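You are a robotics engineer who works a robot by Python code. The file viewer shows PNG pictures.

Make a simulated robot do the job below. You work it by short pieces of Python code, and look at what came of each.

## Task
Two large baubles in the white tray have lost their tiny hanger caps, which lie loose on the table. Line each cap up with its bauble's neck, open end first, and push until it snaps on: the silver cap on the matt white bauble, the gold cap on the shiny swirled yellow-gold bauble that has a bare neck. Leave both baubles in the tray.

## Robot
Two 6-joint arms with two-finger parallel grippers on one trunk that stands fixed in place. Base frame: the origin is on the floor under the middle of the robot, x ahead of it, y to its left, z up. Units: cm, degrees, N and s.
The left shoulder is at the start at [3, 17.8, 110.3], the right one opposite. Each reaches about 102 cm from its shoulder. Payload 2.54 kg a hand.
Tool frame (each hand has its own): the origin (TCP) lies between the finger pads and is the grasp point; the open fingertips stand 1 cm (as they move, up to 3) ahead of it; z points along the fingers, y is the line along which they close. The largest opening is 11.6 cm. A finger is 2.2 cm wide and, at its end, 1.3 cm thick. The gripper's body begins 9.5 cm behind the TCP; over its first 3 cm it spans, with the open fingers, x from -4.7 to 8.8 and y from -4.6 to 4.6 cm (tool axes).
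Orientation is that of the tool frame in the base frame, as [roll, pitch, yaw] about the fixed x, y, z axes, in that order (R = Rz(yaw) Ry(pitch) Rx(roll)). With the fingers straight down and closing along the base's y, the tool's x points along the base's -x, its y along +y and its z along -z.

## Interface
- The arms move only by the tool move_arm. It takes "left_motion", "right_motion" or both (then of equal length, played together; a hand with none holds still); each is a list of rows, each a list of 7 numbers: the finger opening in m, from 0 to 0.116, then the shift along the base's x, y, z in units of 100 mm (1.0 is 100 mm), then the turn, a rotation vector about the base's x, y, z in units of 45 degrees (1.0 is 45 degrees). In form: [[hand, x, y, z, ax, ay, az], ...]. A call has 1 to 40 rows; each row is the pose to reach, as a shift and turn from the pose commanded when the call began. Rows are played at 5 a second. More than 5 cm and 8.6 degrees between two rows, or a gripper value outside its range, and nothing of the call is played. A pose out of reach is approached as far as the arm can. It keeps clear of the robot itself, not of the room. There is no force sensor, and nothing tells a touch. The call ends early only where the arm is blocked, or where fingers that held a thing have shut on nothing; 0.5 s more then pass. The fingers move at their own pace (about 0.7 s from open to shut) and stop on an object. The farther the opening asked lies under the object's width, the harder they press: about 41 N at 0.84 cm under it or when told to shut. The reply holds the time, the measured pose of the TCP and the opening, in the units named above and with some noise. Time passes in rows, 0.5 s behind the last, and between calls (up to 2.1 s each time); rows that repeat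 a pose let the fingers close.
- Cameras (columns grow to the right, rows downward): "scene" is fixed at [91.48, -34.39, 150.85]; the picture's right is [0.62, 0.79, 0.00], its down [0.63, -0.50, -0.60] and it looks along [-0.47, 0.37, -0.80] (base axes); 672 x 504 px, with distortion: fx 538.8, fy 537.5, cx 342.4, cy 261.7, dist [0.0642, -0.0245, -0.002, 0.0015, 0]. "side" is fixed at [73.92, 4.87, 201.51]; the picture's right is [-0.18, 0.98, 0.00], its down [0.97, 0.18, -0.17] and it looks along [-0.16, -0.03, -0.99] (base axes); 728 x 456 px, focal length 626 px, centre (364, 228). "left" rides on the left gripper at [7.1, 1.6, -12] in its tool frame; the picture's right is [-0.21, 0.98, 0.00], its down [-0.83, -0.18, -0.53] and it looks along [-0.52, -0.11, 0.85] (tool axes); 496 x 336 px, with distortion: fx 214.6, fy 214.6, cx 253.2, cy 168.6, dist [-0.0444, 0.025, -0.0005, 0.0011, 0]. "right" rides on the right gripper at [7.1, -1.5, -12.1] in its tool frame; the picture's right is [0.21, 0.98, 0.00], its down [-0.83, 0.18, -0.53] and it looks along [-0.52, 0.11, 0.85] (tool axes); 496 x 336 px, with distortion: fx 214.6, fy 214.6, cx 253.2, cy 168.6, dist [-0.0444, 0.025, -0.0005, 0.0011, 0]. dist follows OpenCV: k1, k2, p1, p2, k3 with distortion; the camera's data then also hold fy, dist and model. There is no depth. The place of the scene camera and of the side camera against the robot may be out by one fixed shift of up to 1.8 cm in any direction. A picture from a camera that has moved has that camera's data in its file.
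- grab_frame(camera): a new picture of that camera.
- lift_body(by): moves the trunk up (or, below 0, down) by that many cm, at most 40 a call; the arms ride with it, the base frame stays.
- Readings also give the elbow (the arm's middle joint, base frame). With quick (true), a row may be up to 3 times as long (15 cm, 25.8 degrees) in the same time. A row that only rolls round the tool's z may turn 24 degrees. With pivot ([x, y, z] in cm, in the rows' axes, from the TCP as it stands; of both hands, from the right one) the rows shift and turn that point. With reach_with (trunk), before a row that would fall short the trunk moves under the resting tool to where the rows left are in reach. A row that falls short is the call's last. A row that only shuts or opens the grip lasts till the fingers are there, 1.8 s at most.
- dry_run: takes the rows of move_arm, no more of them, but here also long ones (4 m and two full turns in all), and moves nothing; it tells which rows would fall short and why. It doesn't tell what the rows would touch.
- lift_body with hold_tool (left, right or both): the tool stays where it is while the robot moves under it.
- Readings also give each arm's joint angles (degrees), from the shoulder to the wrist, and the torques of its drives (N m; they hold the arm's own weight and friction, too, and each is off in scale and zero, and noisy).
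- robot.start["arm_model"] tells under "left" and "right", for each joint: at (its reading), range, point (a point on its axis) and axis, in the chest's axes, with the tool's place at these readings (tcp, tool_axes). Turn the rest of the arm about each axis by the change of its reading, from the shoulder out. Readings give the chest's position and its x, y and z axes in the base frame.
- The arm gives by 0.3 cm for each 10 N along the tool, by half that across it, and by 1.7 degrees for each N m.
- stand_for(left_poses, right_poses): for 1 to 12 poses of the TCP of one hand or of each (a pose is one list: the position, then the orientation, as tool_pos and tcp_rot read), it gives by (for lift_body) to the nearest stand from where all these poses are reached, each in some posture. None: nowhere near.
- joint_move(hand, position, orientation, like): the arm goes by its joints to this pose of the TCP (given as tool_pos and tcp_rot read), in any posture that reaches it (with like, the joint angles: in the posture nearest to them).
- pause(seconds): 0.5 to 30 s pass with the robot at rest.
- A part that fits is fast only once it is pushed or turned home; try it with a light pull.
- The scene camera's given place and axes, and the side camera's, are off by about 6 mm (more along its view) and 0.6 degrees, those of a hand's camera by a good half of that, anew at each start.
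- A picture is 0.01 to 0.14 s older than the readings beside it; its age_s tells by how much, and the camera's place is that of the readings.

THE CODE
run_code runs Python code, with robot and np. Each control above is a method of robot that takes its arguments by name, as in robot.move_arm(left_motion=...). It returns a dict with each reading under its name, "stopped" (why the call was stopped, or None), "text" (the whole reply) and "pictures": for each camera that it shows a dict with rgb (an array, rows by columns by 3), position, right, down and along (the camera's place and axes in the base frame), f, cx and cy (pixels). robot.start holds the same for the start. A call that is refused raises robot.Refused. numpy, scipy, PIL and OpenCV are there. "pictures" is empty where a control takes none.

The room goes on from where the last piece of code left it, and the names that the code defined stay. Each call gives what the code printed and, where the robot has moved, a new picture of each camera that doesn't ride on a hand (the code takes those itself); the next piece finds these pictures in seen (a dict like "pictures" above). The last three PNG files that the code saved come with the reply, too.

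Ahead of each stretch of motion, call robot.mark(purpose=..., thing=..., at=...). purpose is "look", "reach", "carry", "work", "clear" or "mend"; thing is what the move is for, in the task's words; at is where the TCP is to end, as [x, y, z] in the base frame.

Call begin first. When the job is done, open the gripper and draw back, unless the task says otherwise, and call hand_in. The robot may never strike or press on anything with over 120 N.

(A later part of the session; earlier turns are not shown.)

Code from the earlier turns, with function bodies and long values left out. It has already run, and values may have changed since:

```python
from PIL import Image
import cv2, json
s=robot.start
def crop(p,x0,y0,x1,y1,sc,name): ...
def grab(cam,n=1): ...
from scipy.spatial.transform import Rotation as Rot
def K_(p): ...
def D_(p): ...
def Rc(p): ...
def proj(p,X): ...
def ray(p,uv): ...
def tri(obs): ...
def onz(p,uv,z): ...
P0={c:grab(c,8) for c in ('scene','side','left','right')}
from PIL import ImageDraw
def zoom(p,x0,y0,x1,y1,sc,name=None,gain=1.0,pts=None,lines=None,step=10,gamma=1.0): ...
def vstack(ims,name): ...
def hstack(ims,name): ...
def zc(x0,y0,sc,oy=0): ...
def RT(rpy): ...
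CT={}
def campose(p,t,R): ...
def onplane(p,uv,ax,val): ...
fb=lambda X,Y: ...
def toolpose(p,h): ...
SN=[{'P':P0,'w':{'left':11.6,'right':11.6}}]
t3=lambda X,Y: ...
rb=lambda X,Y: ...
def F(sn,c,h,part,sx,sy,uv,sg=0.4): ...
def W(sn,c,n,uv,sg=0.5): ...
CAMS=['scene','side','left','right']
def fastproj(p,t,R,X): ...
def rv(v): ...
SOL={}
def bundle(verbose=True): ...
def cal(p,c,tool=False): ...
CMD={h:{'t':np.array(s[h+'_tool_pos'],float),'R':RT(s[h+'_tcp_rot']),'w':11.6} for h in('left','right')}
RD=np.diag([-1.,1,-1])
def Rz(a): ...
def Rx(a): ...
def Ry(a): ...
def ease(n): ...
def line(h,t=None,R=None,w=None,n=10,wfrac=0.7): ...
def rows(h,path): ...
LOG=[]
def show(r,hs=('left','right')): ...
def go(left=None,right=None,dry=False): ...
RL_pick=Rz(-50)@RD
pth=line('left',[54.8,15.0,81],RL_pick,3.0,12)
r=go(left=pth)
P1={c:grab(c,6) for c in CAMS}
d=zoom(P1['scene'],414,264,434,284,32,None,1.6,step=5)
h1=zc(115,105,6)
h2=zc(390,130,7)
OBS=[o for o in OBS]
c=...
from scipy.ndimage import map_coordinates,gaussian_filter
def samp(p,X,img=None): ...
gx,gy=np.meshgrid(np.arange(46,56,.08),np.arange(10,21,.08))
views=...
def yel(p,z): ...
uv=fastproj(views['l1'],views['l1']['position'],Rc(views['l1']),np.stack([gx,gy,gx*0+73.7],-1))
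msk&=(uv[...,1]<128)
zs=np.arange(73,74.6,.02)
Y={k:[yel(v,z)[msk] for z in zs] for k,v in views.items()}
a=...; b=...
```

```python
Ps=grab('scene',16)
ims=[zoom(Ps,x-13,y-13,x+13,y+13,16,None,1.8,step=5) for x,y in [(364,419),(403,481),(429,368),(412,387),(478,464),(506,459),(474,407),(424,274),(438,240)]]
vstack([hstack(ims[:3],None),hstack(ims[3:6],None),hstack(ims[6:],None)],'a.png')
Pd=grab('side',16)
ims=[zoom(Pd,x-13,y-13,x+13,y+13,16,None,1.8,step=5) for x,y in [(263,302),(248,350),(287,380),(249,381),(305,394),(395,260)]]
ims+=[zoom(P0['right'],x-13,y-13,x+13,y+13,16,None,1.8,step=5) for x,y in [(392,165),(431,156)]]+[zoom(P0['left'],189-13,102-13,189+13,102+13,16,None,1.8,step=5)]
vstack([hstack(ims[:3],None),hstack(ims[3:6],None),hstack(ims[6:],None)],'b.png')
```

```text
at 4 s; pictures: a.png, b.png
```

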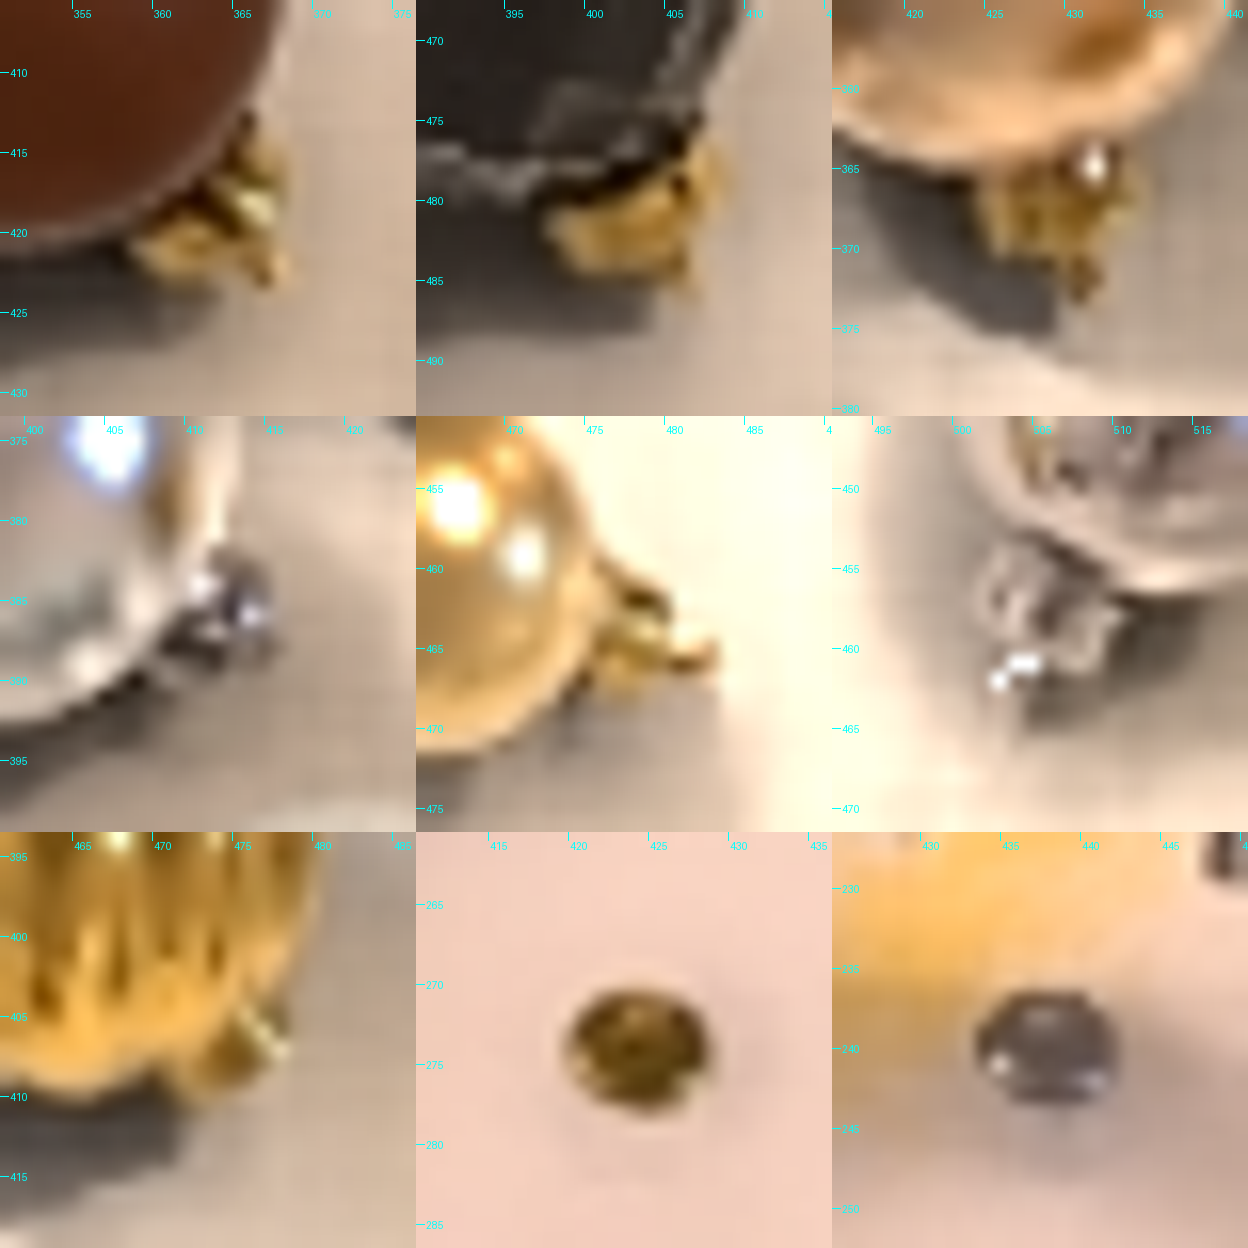

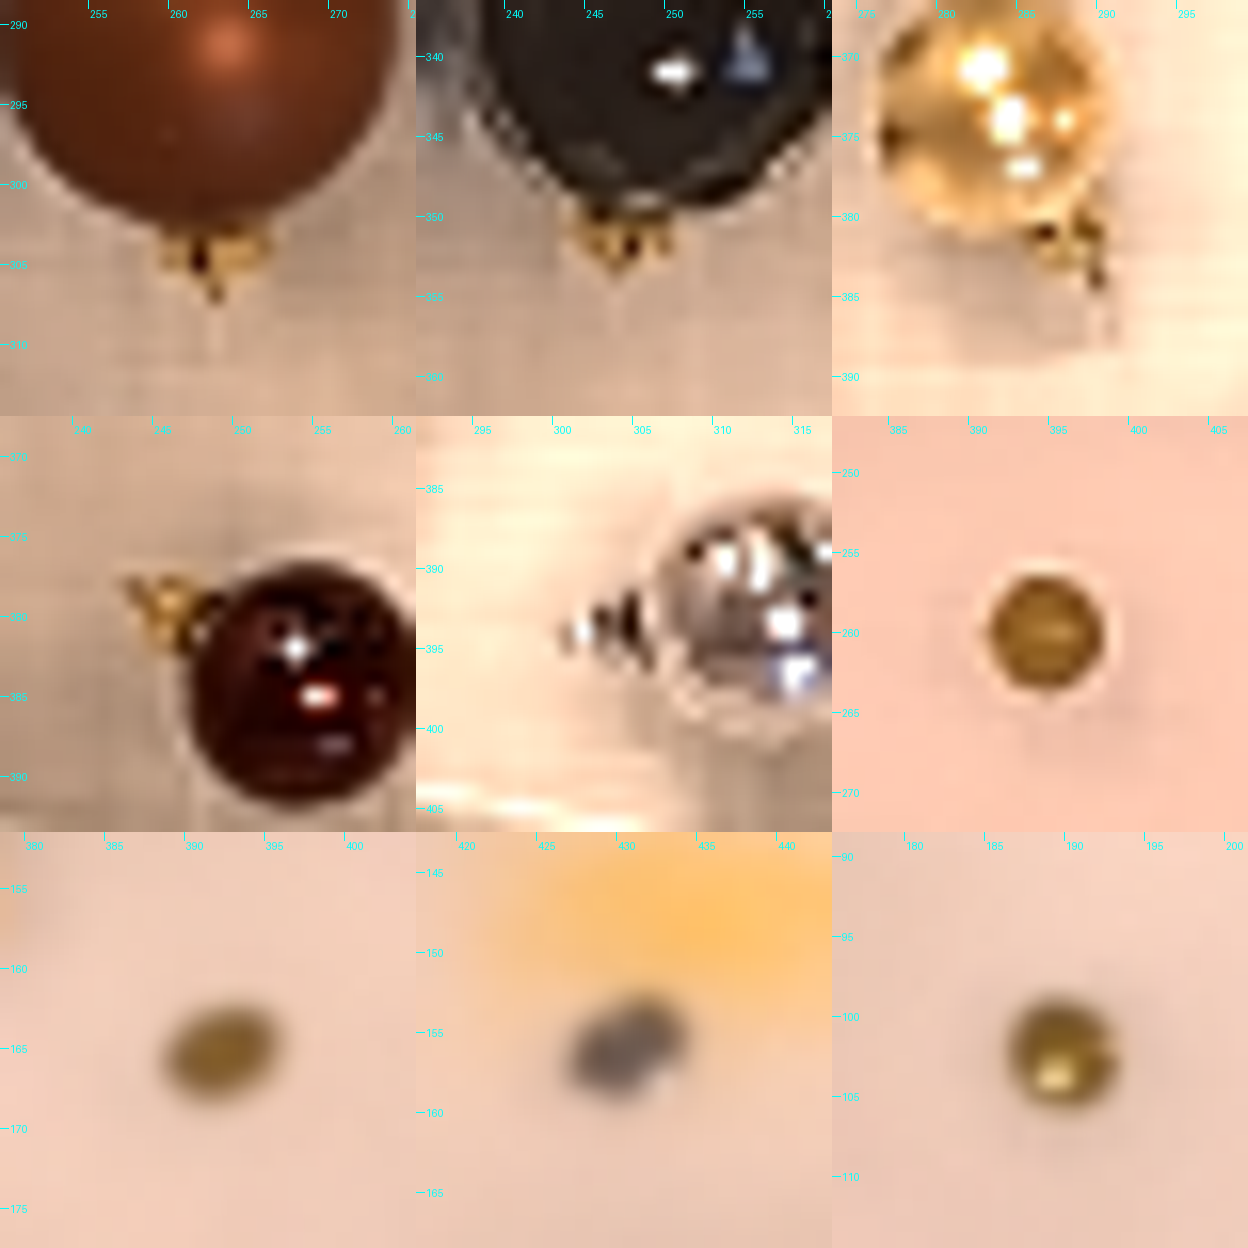

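```python
def rect(p,c,z,half=1.6,res=.0125,gain=1.5):
    g=np.arange(-half,half,res);Y,X=np.meshgrid(g+c[1],g+c[0])
    uv=fastproj(p,p['position'],Rc(p),np.stack([X,Y,X*0+z],-1)).astype(np.float32)
    a=cv2.remap(p['rgbf'].astype(np.float32),uv[...,0],uv[...,1],cv2.INTER_CUBIC)
    im=Image.fromarray(np.clip(a*gain,0,255).astype(np.uint8));d=ImageDraw.Draw(im);m=half/res;r=.75/res
    d.ellipse([m-r,m-r,m+r,m+r],outline=(0,255,0))
    v=(np.array(c[:2])-p['position'][:2])/(p['position'][2]-z)
    d.line([m,m,m+v[1]*.5/res,m+v[0]*.5/res],fill=(255,0,0))
    return im
vstack([hstack([rect(v,SOL[('w',n)],73.8) for v in views.values()],None) for n in('silver','gold','sC','sA')],'a.png')
```

```text
at 4 s; pictures: a.png
```

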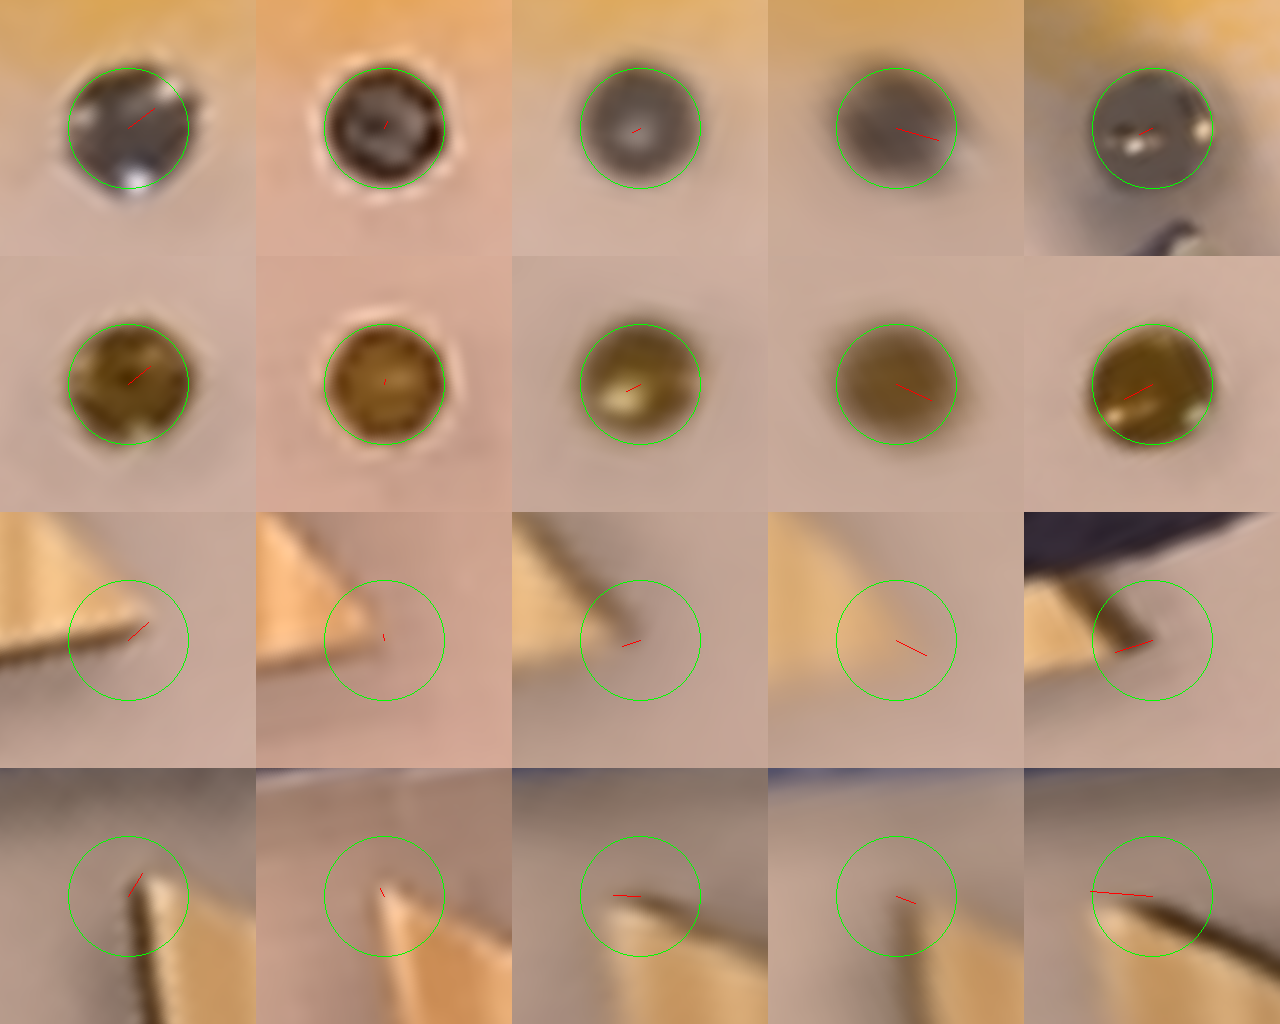

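```python
def rect2(p,c,z,half=4.5,res=.02,lo=.8,hi=1.06):
    g=np.arange(-half,half,res);Y,X=np.meshgrid(g+c[1],g+c[0])
    uv=fastproj(p,p['position'],Rc(p),np.stack([X,Y,X*0+z],-1)).astype(np.float32)
    a=cv2.remap(p['rgbf'].astype(np.float32),uv[...,0],uv[...,1],cv2.INTER_CUBIC)
    a=a/np.percentile(a.reshape(-1,3),70,axis=0)
    return Image.fromarray(np.clip((a-lo)/(hi-lo)*255,0,255).astype(np.uint8))
vv=[cal(Ps,'scene'),cal(Pd,'side'),views['l1']]
vstack([hstack([rect2(v,[58.9,6],73.8) for v in vv],None),hstack([rect2(v,[54.9,15],73.8,lo=.7) for v in (views['sc'],views['sd'],views['l1'])],None)],'a.png')
```

```text
at 4 s; pictures: a.png
```

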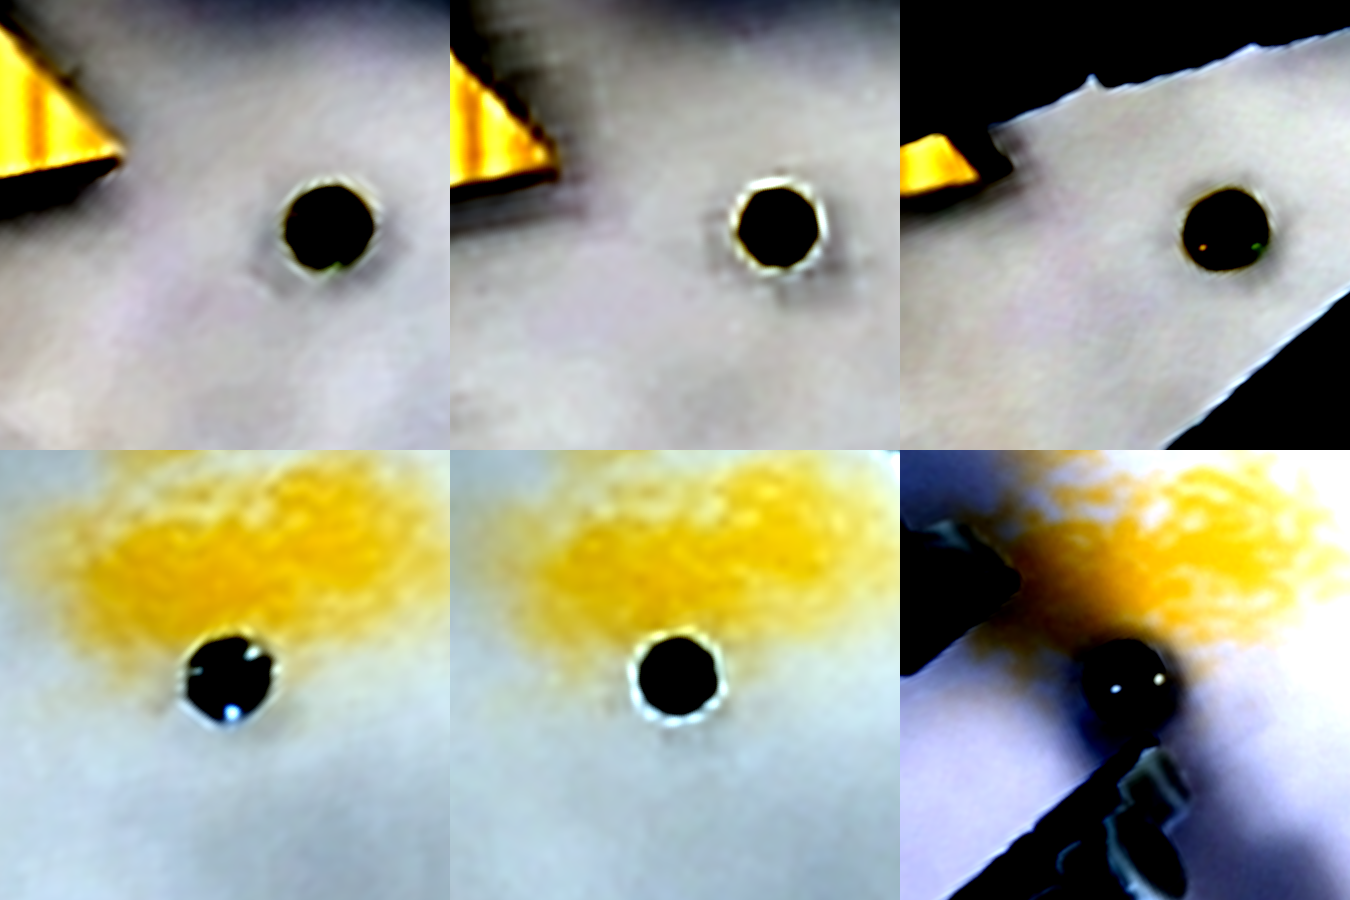

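```python
def actual(h):
    return toolpose(robot.grab_frame(camera=h)['pictures'][h],h)
off=actual('left')[0]-CMD['left']['t'];print(off)
r=go(left=line('left',np.array([54.95,15.02,77.15])-off,None,2.5,5))
P2={c:grab(c,8) for c in('scene','left')}
print(actual('left'))
def circ(c,r,n=(0,0,1),N=48):
    n=np.array(n,float);n/=np.linalg.norm(n);a=np.cross(n,[1,0.01,0.02]);a/=np.linalg.norm(a);b=np.cross(n,a);t=np.linspace(0,2*np.pi,N)
    return np.array(c)+r*(np.outer(np.cos(t),a)+np.outer(np.sin(t),b))
pc=cal(P2['left'],'left')
a=zoom(pc,205,110,295,180,12,None,1.8,step=5,pts=proj(pc,circ([54.95,15.02,73.8],.75,N=24)))
b=zoom(P2['scene'],410,215,464,250,20,None,1.8,step=5)
vstack([a,b],'a.png')
```

```text
[-0.21875195 -0.03377085  0.14308999]
t 5.1 stopped None
left [55.0, 15.01, 77.24] [-179.9, 0.1, 129.8] w 2.47 err [-0.17 -0.04  0.23] [-0.14  0.01 -0.2 ] 
   q [-3.0, 52.9, 0.0, 155.4, 0.2, 89.9, -47.1] tau [0.11, -24.25, 0.74, -7.18, 0.14, 0.05, -0.04]
right [48.82, -26.24, 102.52] [-180.0, -0.2, -180.0] w 11.6 err [-0.01 -0.01  0.02] [-0.   0.1 -0. ] 
   q [10.5, 14.3, 0.0, 122.1, 0.0, 89.9, -10.5] tau [2.52, -19.59, -1.76, -8.14, 0.24, -0.13, -0.47]
(array([54.81348773, 15.21220701, 77.07684149]), array([[-0.64363619,  0.7653123 , -0.0054351 ],
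       [ 0.76532358,  0.64364573,  0.00000616],
       [ 0.00350299, -0.00415564, -0.99998523]]))
at 5 s; pictures: scene, side, a.png
```

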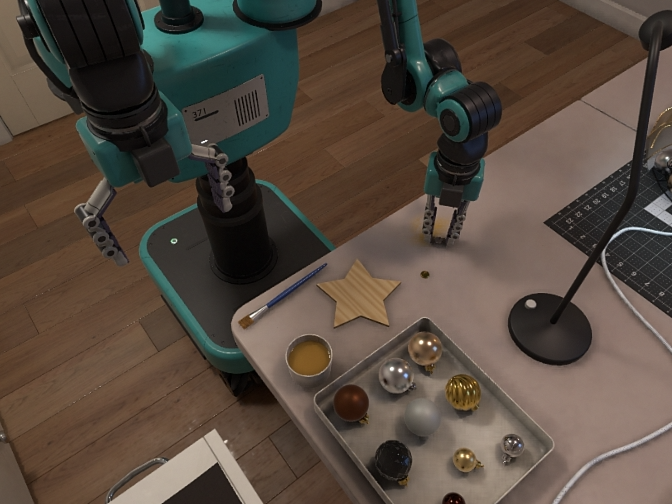

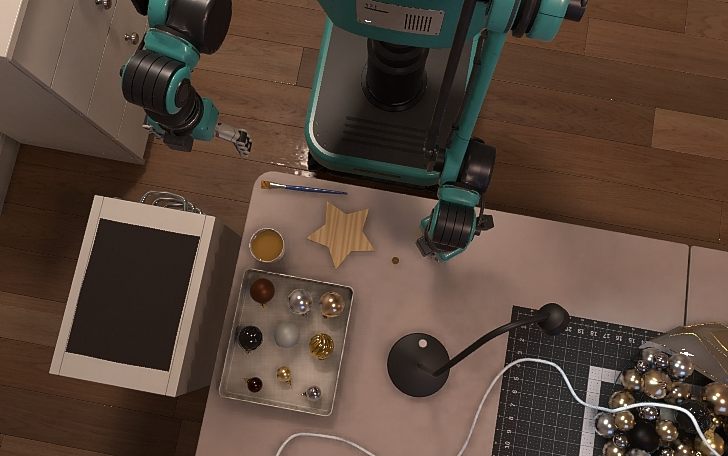

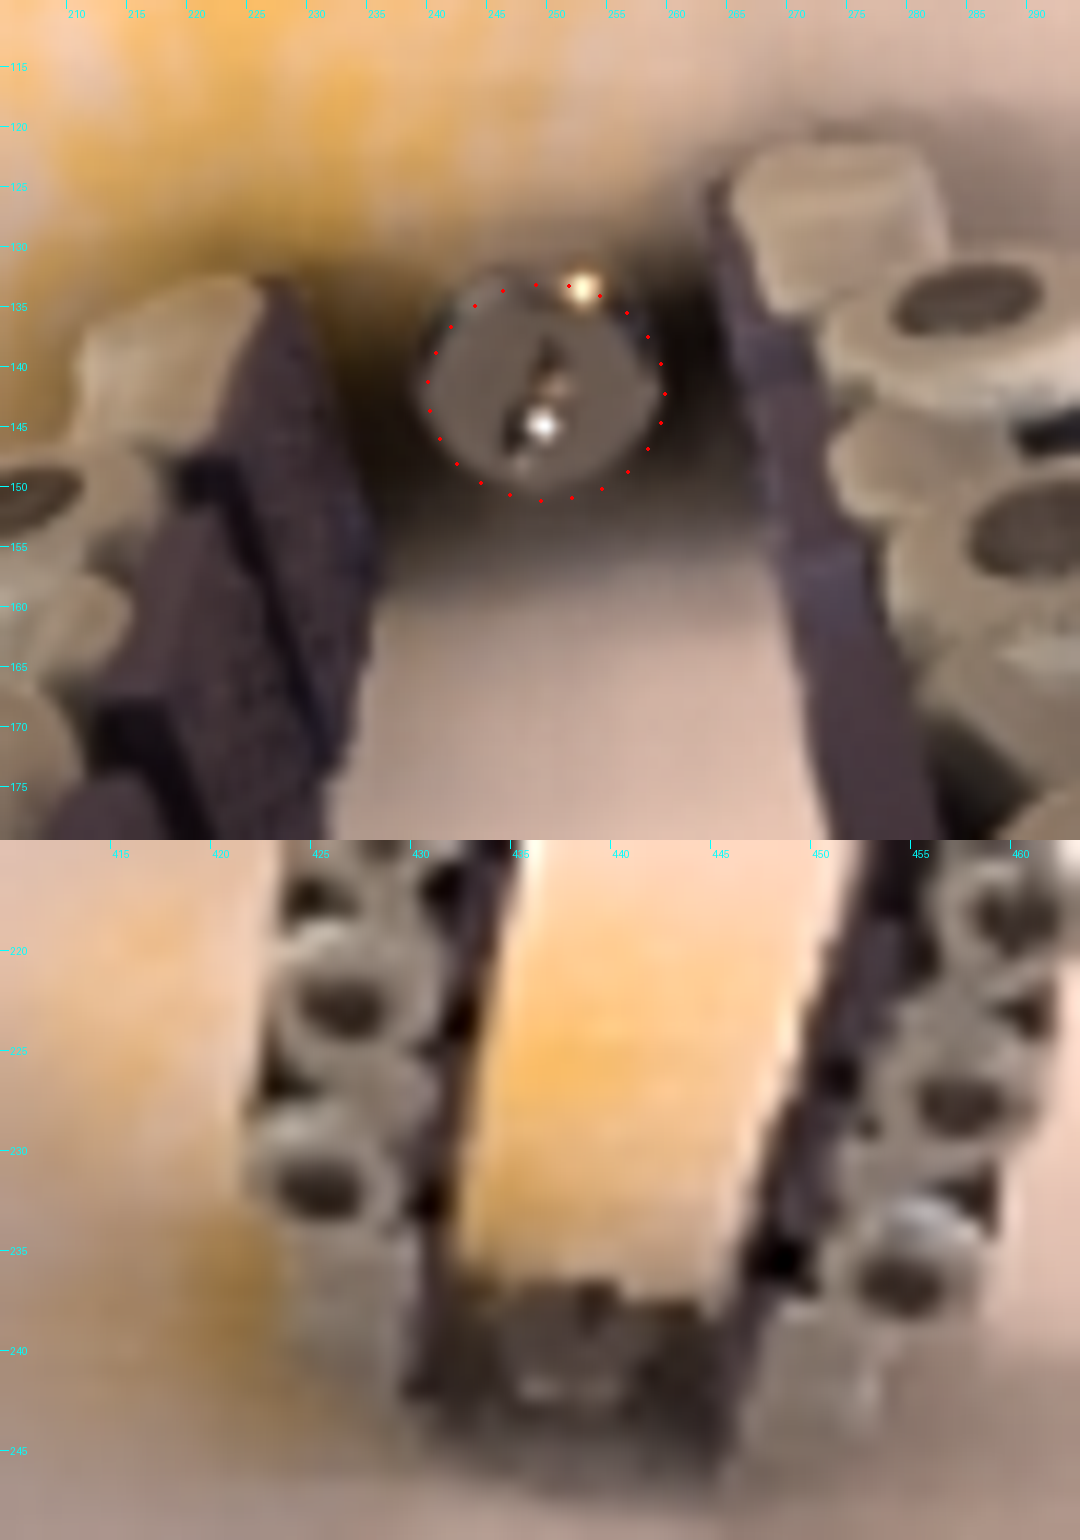

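```python
def rd(r): return {h:(np.array(r[h+'_tool_pos'],float),RT(r[h+'_tcp_rot'])) for h in('left','right')}
for P,r_ in((P0,s),(P1,LOG[0]),(P2,LOG[1])):
    for c in P: P[c]['rd']=rd(r_)
_grab=grab
def grab(cam,n=1):
    p=_grab(cam,n);p['rd']=rd(LOG[-1]);return p
def toolpose(p,h): return p['rd'][h]
for P in(P0,P1,P2):
    for h in('left','right'):
        if h in P:
            t,R=P[h]['rd'][h];print(h,(R.T@(P[h]['position']-t)).round(2),np.degrees(Rot.from_matrix(CT[h][1].T@R.T@Rc(P[h])).as_rotvec()).round(2))
SN.append({'P':P2,'w':{'left':2.47,'right':11.6}})
k1=zc(205,110,12);k2=zc(410,215,20,840)
for part,sy,uv in [(3,1,k1(967,300)),('tip',-1,k1(297,273)),('tip',1,k1(703,183))]: F(2,'left','left',part,1,sy,uv)
F(2,'left','left','tip',-1,-1,k1(388,565))
for part,sy,uv in [(3,-1,k2(320,1190)),(2,-1,k2(343,1008)),(3,1,k2(901,1286)),(2,1,k2(960,1107)),(1,1,k2(1017,917))]: F(2,'scene','left',part,-1,sy,uv,.3)
W(2,'left','silver',k1(541,384),.6)
bundle()
views={'sc':cal(P0['scene'],'scene'),'sd':cal(P0['side'],'side'),'l0':cal(P0['left'],'left'),'r0':cal(P0['right'],'right'),'l1':cal(P1['left'],'left'),'l2':cal(P2['left'],'left')}
uv=fastproj(views['l2'],views['l2']['position'],Rc(views['l2']),np.stack([gx,gy,gx*0+73.7],-1));msk&=(uv[...,1]<128)
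Y={k:[yel(v,z)[msk] for z in zs] for k,v in views.items()}
for a,b in [('sc','l1'),('sc','l2'),('l1','l2'),('sd','l1'),('r0','l1'),('sc','l0'),('r0','l0'),('sc','r0'),('sc','sd')]:
    cc=[np.corrcoef(Y[a][i],Y[b][i])[0,1] for i in range(len(zs))];print(a,b,zs[np.argmax(cc)].round(2),max(cc).round(4))
a=zoom(P2['left'],130,110,350,300,6,'a.png',1.6)
u,v=proj(views['l2'],SOL[('w','gold')])[0];print(u,v);u=int(u);v=int(v)
zoom(P2['left'],u-18,v-15,u+18,v+15,24,'b.png',1.6,step=5,pts=proj(views['l2'],circ(SOL[('w','gold')],.75,N=24)))
```

```text
left [  7.11   1.64 -12.02] [ 0. -0. -0.]
right [  7.05  -1.77 -11.92] [ 0.  0. -0.]
left [  7.16   1.63 -11.96] [ 0.11  0.05 -0.32]
right [  7.05  -1.78 -11.92] [-0.05  0.    0.  ]
left [  7.33   1.63 -11.89] [ 0.26 -0.03 -0.33]
shift [ 0.25 -0.79 -1.37] [0.41 0.4  0.5 ]
scene [-0.17  0.25  0.23 -0.27 -0.02 -0.04] [0.36 0.37 0.53 0.08 0.1  0.06]
side [ 0.1   0.03 -0.05 -0.09  0.11 -0.01] [0.37 0.37 0.51 0.22 0.22 0.13]
left [-0.63  0.07  0.45  0.45  0.02  0.4 ] [0.04 0.02 0.1  0.11 0.09 0.06]
right [ 0.08  0.08 -0.13  0.17  0.14 -0.06] [0.04 0.03 0.1  0.11 0.1  0.06]
geo [1.07 1.14 1.3  2.59 5.04 7.46] [0.02 0.03 0.02 0.04 0.04 0.04]
('w', 'sA') [49.41 -7.88 74.38] [0.05 0.05 0.11]
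('T', 0, 'left') [ 0.01 -0.    0.    0.   -0.1   0.04] [0.03 0.03 0.03 0.06 0.09 0.07]
('T', 0, 'right') [ 0.02  0.    0.   -0.02 -0.01  0.03] [0.03 0.03 0.03 0.07 0.08 0.07]
('w', 'silver') [55.02 14.96 74.01] [0.04 0.04 0.12]
('w', 'gold') [58.95  7.98 74.  ] [0.05 0.06 0.12]
('w', 'brush') [47.17 -3.95 74.5 ] [0.08 0.08 0.18]
('zt', 11.6) [0.95] [0.09]
('w', 'white') [ 77.38 -10.33  76.75] [0.08 0.09 0.28]
('w', 'swirl') [78.23 -3.31 76.62] [0.07 0.09 0.2 ]
('w', 'brown') [ 69.78 -16.76  76.62] [0.07 0.06 0.16]
('w', 'silverb') [70.57 -9.05 76.65] [0.09 0.09 0.27]
('w', 'rose') [70.01 -2.86 76.84] [0.09 0.09 0.26]
('w', 'black') [ 79.2  -17.2   76.51] [0.08 0.07 0.21]
('w', 'sg') [84.75 -9.52 75.58] [0.07 0.08 0.19]
('w', 'ss') [87.32 -3.09 75.69] [0.07 0.11 0.29]
('w', 'mat') [63.65 32.66 74.06] [0.1  0.13 0.17]
('T', 1, 'left') [-0.03 -0.01  0.03  0.02 -0.01  0.01] [0.03 0.02 0.03 0.07 0.08 0.07]
('zt', 3.0) [2.92] [0.1]
('T', 2, 'left') [ 0.    0.01 -0.02  0.02  0.02  0.  ] [0.03 0.03 0.03 0.08 0.08 0.08]
('zt', 2.5) [2.94] [0.11]
rms 0.7639716682888477
  out (0, 'scene', ('f', 'left', 3, -1, -1)) [-0.3  1.1]
  out (0, 'left', ('f', 'left', 3, 1, 1)) [ 1.  -0.5]
  out (0, 'left', ('f', 'left', 1, 1, 1)) [-1.3  0.5]
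  out (0, 'right', ('f', 'right', 3, 1, -1)) [-0.9 -0.6]
  out (0, 'right', ('f', 'right', 'tip', -1, -1)) [-0.1 -1.8]
  out (1, 'left', ('f', 'left', 1, 1, -1)) [1.  0.2]
  out (1, 'left', ('f', 'left', 3, 1, 1)) [ 1.2 -0.3]
  out (1, 'left', ('f', 'left', 1, 1, 1)) [-1.1  0.1]
sc l1 74.02 0.9959
sc l2 74.06 0.9928
l1 l2 74.08 0.9963
sd l1 74.1 0.9706
r0 l1 73.82 0.9894
sc l0 73.78 0.9974
r0 l0 73.9 0.9973
sc r0 73.82 0.9981
sc sd 73.88 0.9755
253.77244980394627 217.42176260920493
at 5 s; pictures: a.png, b.png
```

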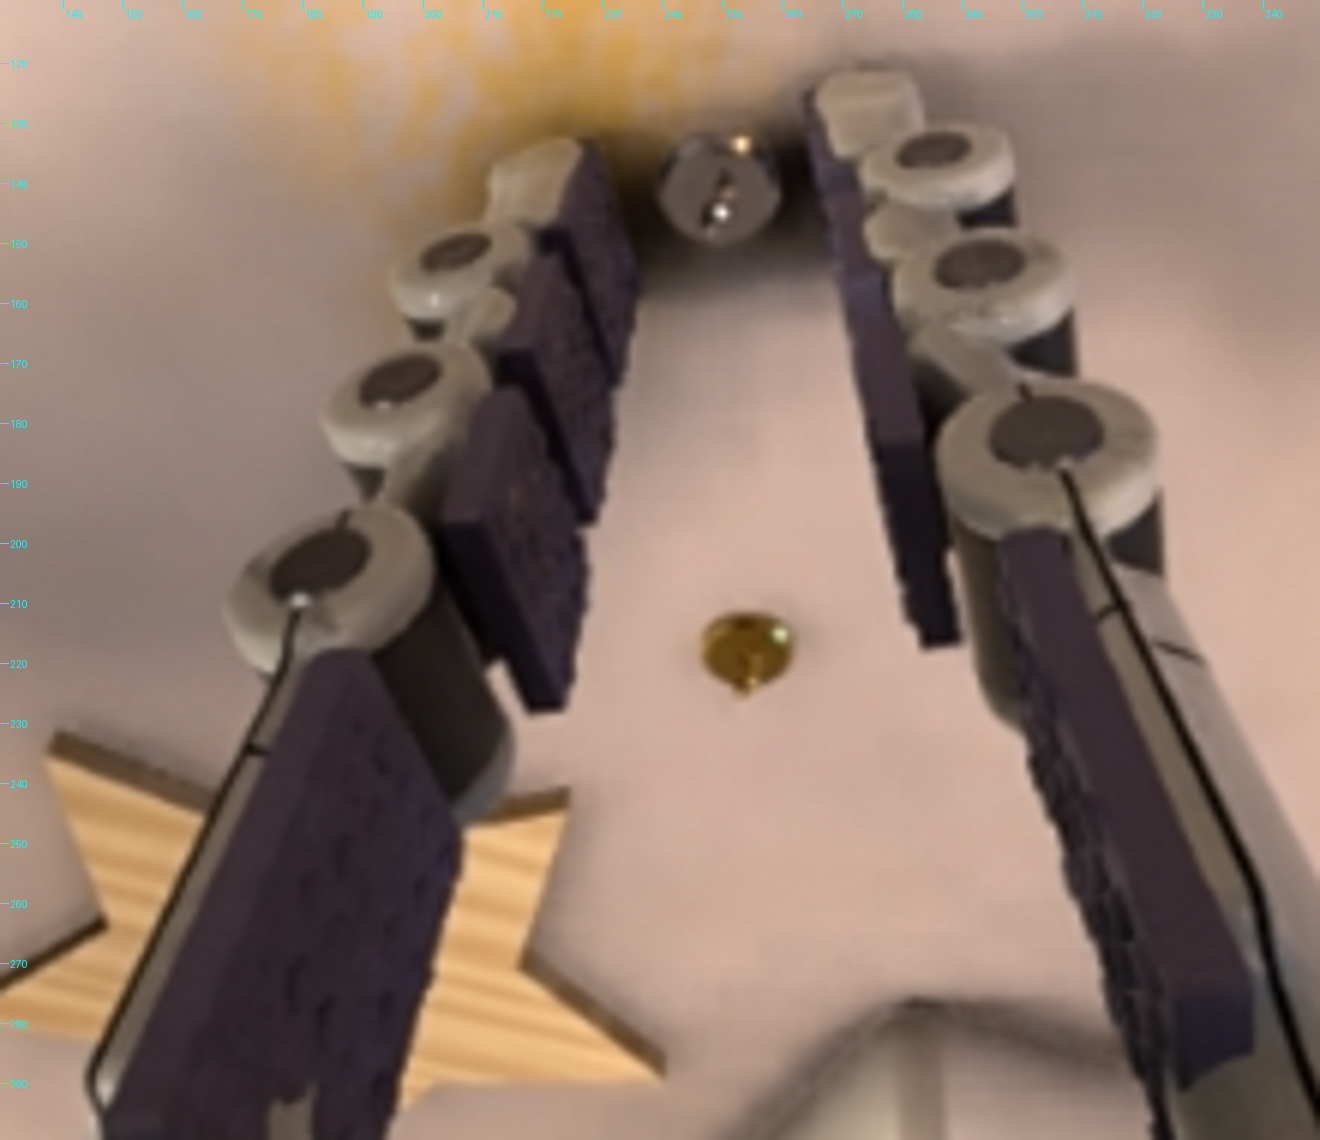

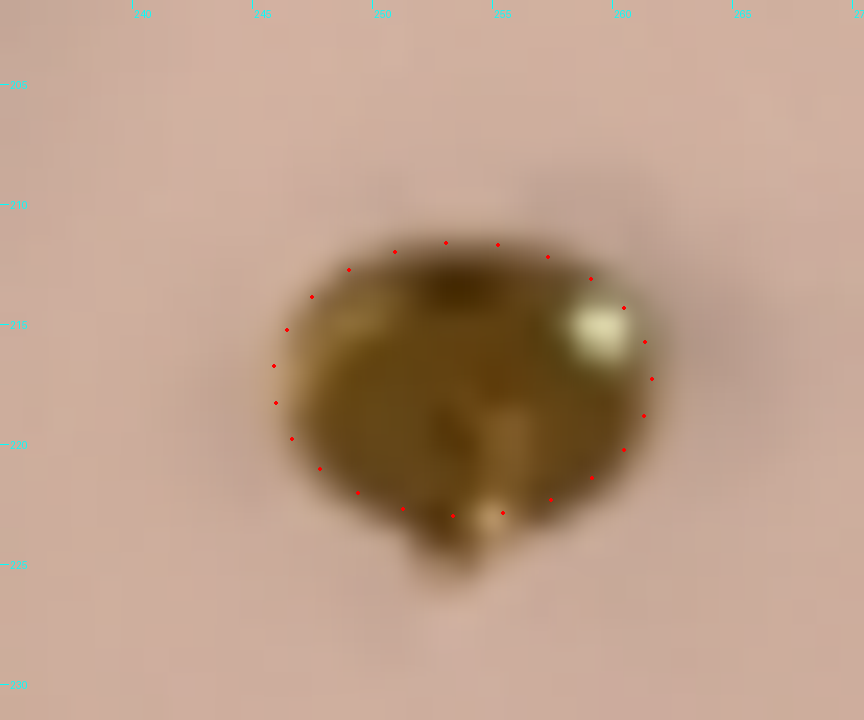

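```python
r=go(left=line('left',CMD['left']['t']+[0.02,-0.04,-0.42],None,2.5,2))
P3={c:grab(c,8) for c in('scene','left')}
pc=cal(P3['left'],'left')
a=zoom(pc,205,110,295,180,12,None,1.8,step=5,pts=proj(pc,circ(SOL[('w','silver')],.75,N=24)))
b=zoom(P3['scene'],410,215,464,250,20,None,1.8,step=5)
vstack([a,b],'a.png')
```

```text
t 5.8 stopped None
left [54.91, 14.96, 76.91] [179.9, 0.0, 129.8] w 2.47 err [-0.28 -0.05  0.32] [ 0.06 -0.08 -0.2 ] 
   q [-3.0, 53.4, 0.0, 155.7, 0.0, 89.9, -47.1] tau [-1.39, -22.78, 0.92, -6.34, 0.58, 0.13, 0.06]
right [48.79, -26.24, 102.54] [-180.0, -0.2, -180.0] w 11.6 err [-0.04 -0.01  0.04] [-0.   0.1 -0. ] 
   q [10.5, 14.3, 0.0, 122.1, 0.0, 89.9, -10.5] tau [2.55, -19.02, -1.69, -7.98, 0.25, -0.16, -0.5]
at 6 s; pictures: scene, side, a.png
```

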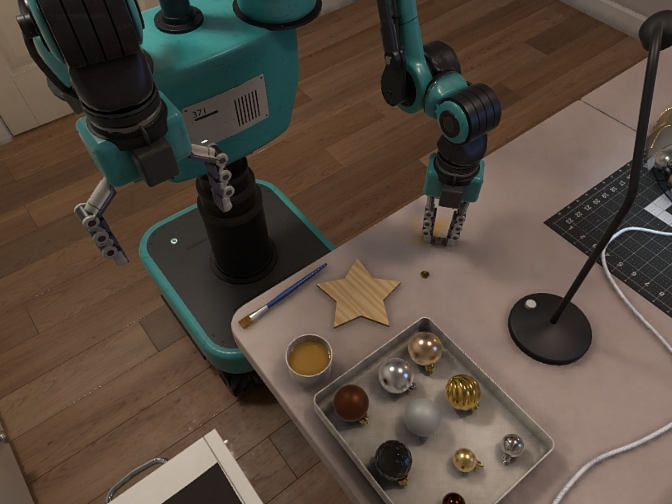

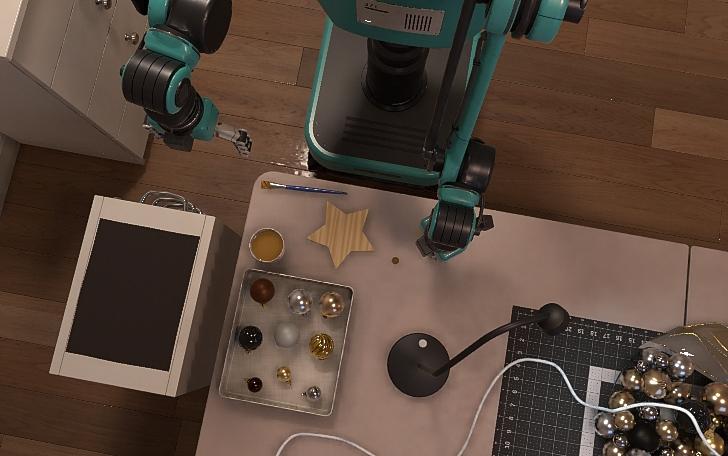

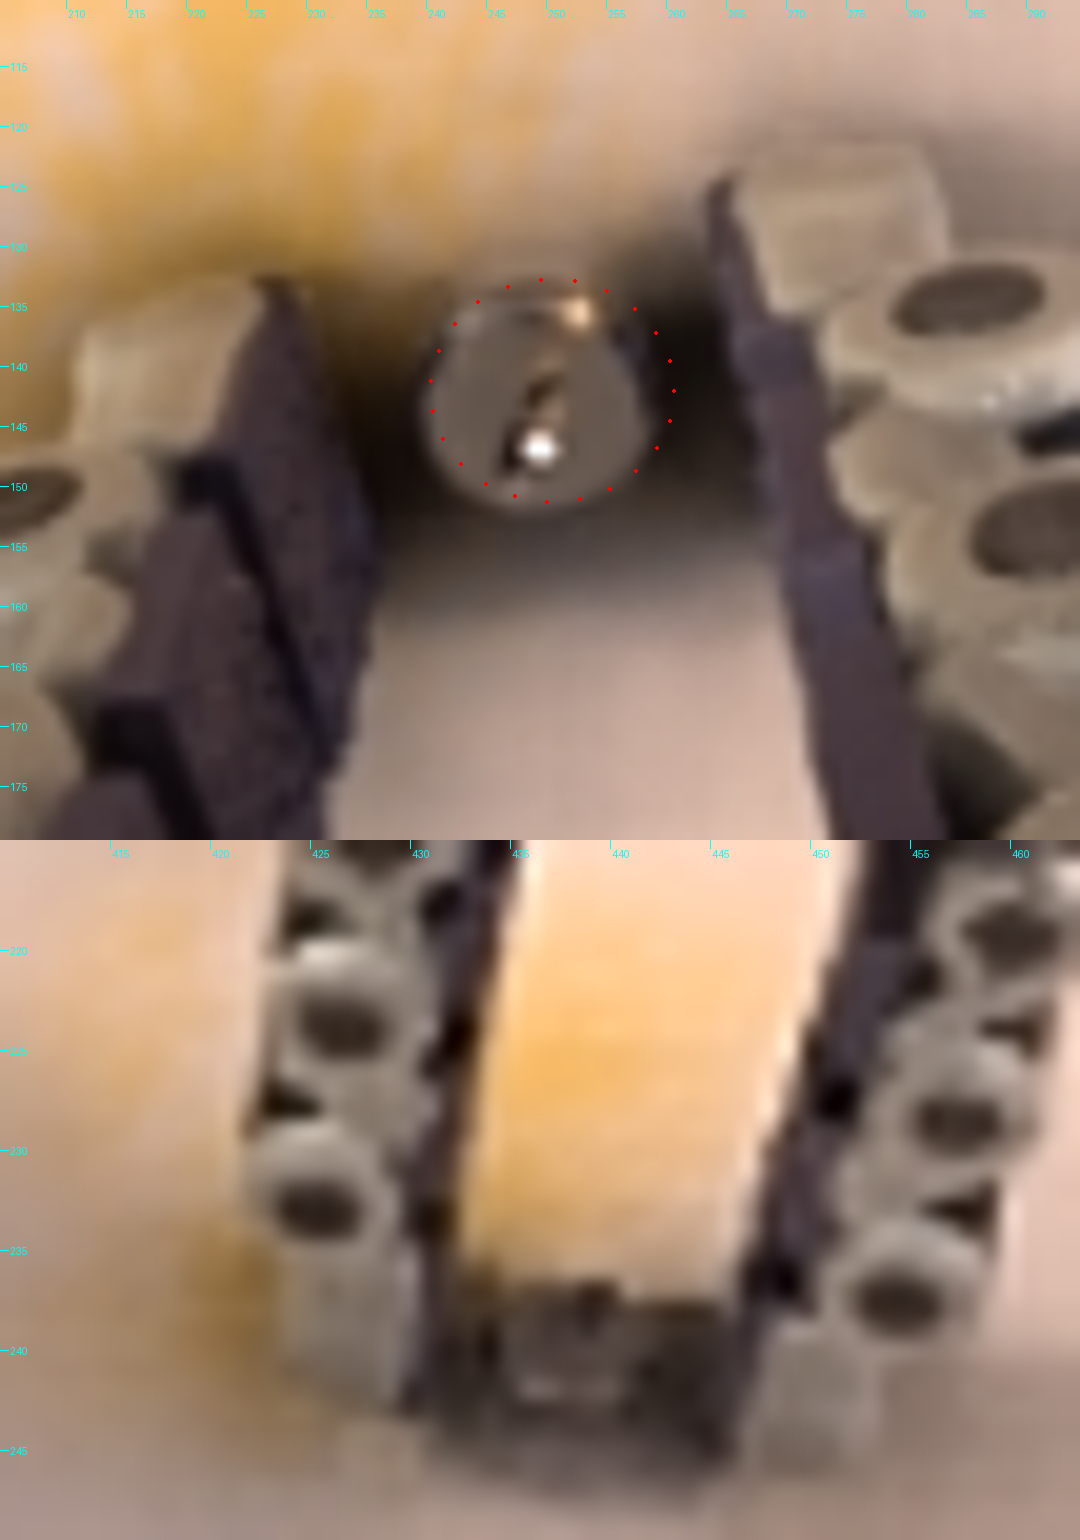

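```python
c=CMD['left']
r=go(left=[(c['t'],c['R'],0.9)])
P4={c:grab(c,8) for c in('scene','left')}
pc=cal(P4['left'],'left',True)
a=zoom(pc,205,110,295,180,12,None,2.2,step=5,pts=proj(pc,circ([0,0,2.9],.75,N=24)))
b=zoom(P4['scene'],410,215,464,250,20,None,1.8,step=5)
vstack([a,b],'a.png')
```

```text
t 6.7 stopped None
left [54.91, 15.04, 76.92] [179.9, 0.2, 129.8] w 1.49 err [-0.28  0.03  0.33] [-0.09 -0.21 -0.2 ] 
   q [-3.0, 53.4, 0.0, 155.9, 0.2, 89.7, -47.1] tau [-0.2, -22.87, 0.67, -6.94, -0.14, 0.2, 0.02]
right [48.82, -26.27, 102.51] [-180.0, -0.2, -180.0] w 11.6 err [-0.01 -0.04  0.01] [-0.   0.1 -0. ] 
   q [10.5, 14.3, 0.0, 122.1, 0.0, 89.9, -10.5] tau [2.26, -20.38, -1.75, -8.08, 0.22, -0.13, -0.52]
at 7 s; pictures: scene, side, a.png
```

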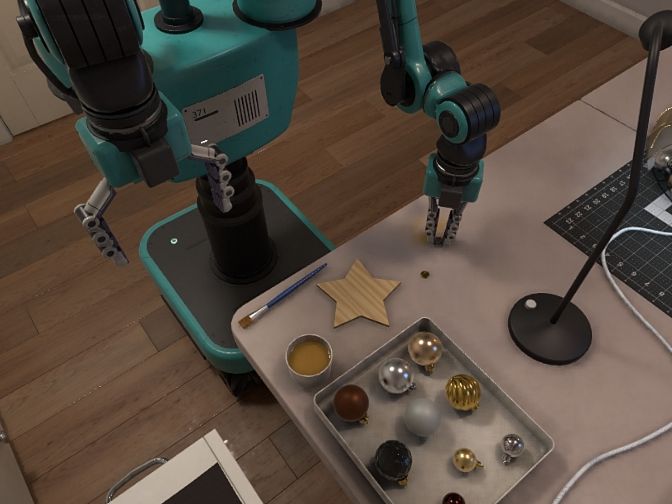

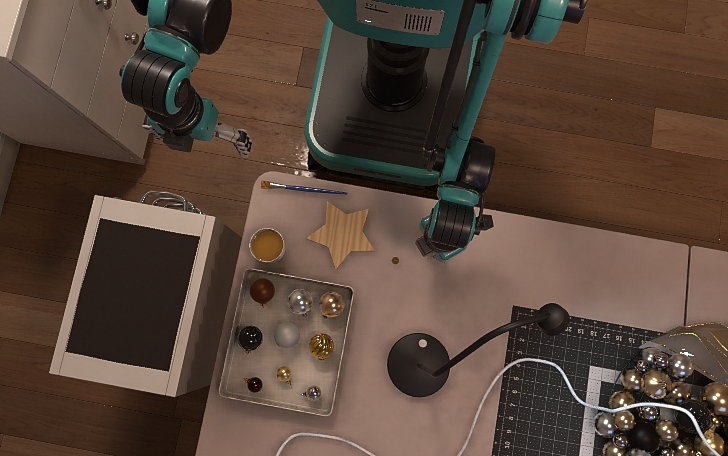

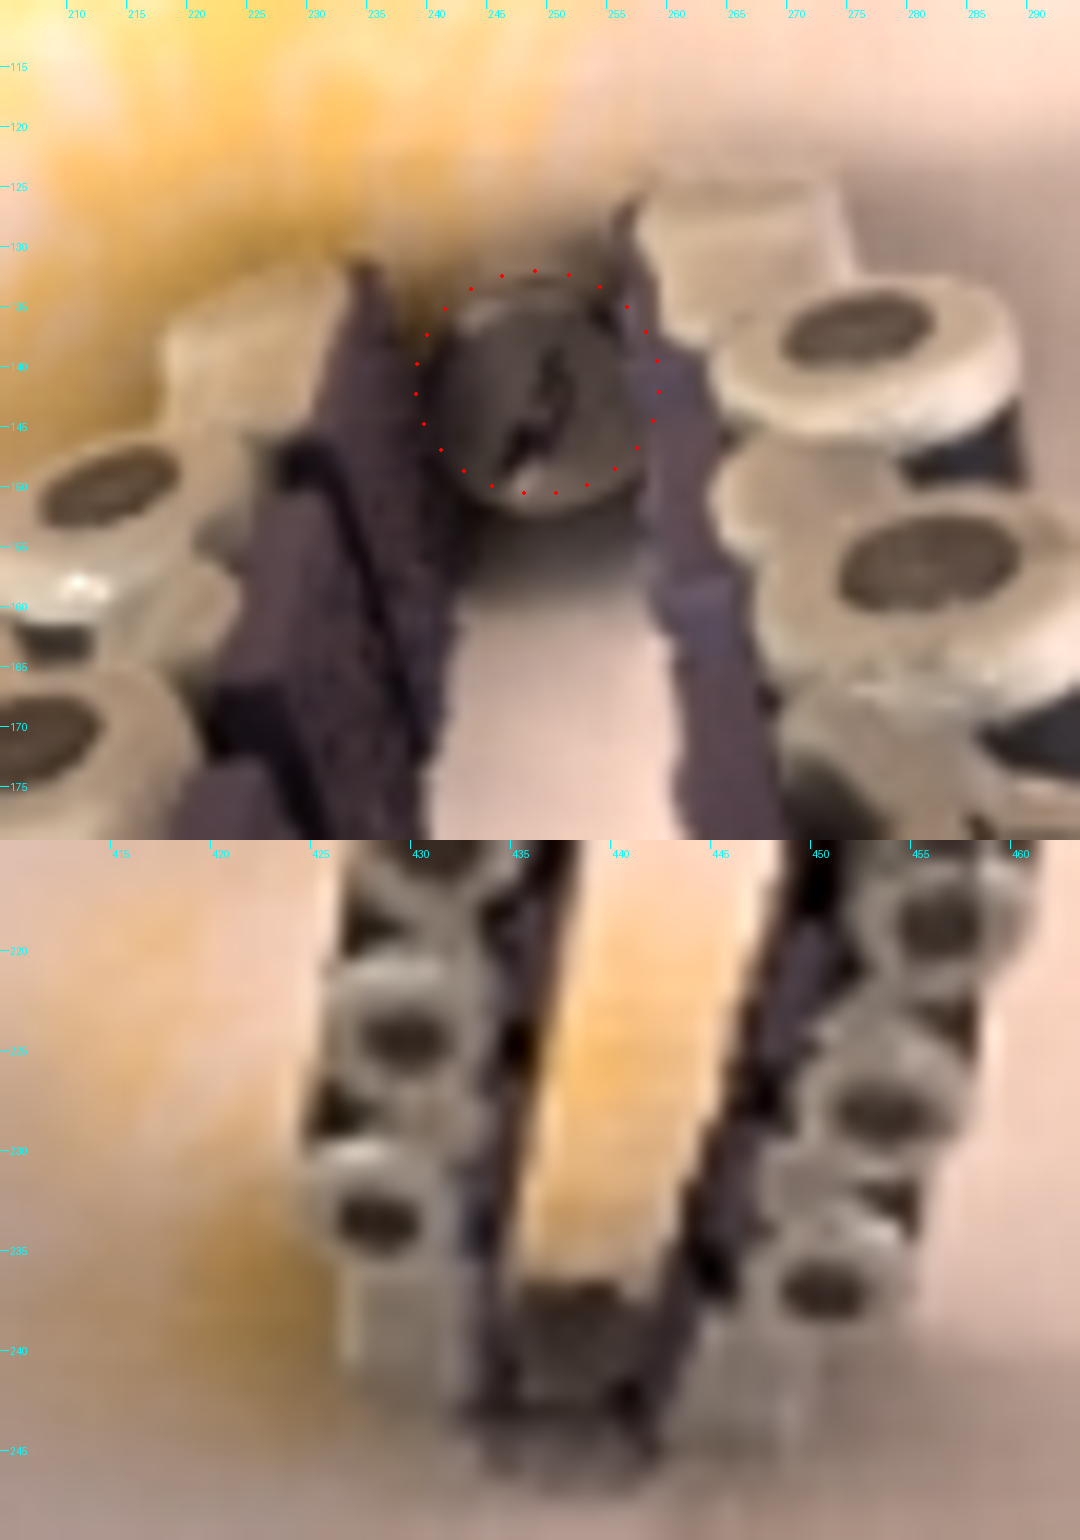

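```python
from scipy.special import comb
def sstep(u,a,b):
    x=np.clip((u-a)/(b-a),0,1);k=.2;vm=1/(1-k)
    return np.where(x<k,vm*x*x/(2*k),np.where(x>1-k,1-vm*(1-x)**2/(2*k),vm*(x-k/2)))
def bez(h,ctrl,R=None,w=None,n=15,ra=0,rb=1,Rfun=None,wa=0):
    c=CMD[h];Pn=np.array([c['t']]+list(ctrl),float);m=len(Pn)-1;R=c['R'] if R is None else R;w=c['w'] if w is None else w
    d=Rot.from_matrix(R@c['R'].T).as_rotvec();out=[]
    for i,u in enumerate(ease(n)):
        t=sum(comb(m,k)*u**k*(1-u)**(m-k)*Pn[k] for k in range(m+1));f=float(sstep((i+1)/n,ra,rb))
        out.append((t,Rfun(f) if Rfun else Rot.from_rotvec(d*f).as_matrix()@c['R'],w if (i+1)/n>wa else c['w']))
    T=[c['t']]+[o[0] for o in out];Rs=[c['R']]+[o[1] for o in out]
    print(h,'max step',max(np.linalg.norm(T[i+1]-T[i]) for i in range(n)).round(2),round(max(np.degrees(Rot.from_matrix(Rs[i+1]@Rs[i].T).magnitude()) for i in range(n)),2))
    return out
BM=np.array([52,-3,98.]);AX=np.array([0,np.cos(np.radians(28)),np.sin(np.radians(28))])
RL_m=Rx(-62)@Rz(-55)@RD;print(RL_m[:,2],RL_m[:,0],RL_m.T@(views['sc']['position']-BM))
tw=BM+12*AX
pth=bez('left',[CMD['left']['t']+[0,0,12],tw],RL_m,n=16,ra=.15)
go(left=pth,dry=True)
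robot.mark(purpose='carry',thing='silver cap',at=list(map(float,tw)))
r=go(left=pth)
P5={c:grab(c,8) for c in CAMS}
def zat(p,X,hw,hh,sc,gain=1.6,**k):
    u,v=proj(p,X)[0];u=int(round(u));v=int(round(v));return zoom(p,u-hw,v-hh,u+hw,v+hh,sc,None,gain,**k)
def TW(h,L,r=None):
    t,R=rd(r or LOG[-1])[h];return t+np.array(L)@R.T
pc=cal(P5['left'],'left',True)
a=zoom(pc,205,110,295,170,12,None,1.6,step=5,pts=proj(pc,circ([0,0,2.9],.75,N=24)))
b=hstack([zat(cal(P5[c],c),TW('left',[0,0,2.5]),22,22,13,step=5) for c in('scene','side')],None)
vstack([a,b],'a.png')
```

```text
[ 0.         -0.88294759 -0.46947156] [-0.57357644  0.38456859 -0.72326833] [-72.18813807  -2.10949758   4.55655689]
left max step 2.63 5.72
every row is in reach
t 10.3 stopped None
left [51.87, 7.58, 103.74] [-132.9, 46.6, 146.1] w 1.49 err [-0.13 -0.02  0.11] [-0.11 -0.25 -0.01] 
   q [13.2, 32.0, 0.0, 139.7, 61.5, 101.5, -61.7] tau [0.29, -20.88, 0.53, -9.35, 1.71, 0.33, -0.06]
right [48.83, -26.21, 102.52] [-180.0, -0.2, -180.0] w 11.6 err [0.   0.02 0.02] [-0.   0.1 -0. ] 
   q [10.5, 14.3, 0.0, 122.1, 0.0, 89.9, -10.5] tau [2.63, -20.03, -1.69, -8.09, 0.22, -0.14, -0.5]
at 10 s; pictures: scene, side, a.png
```

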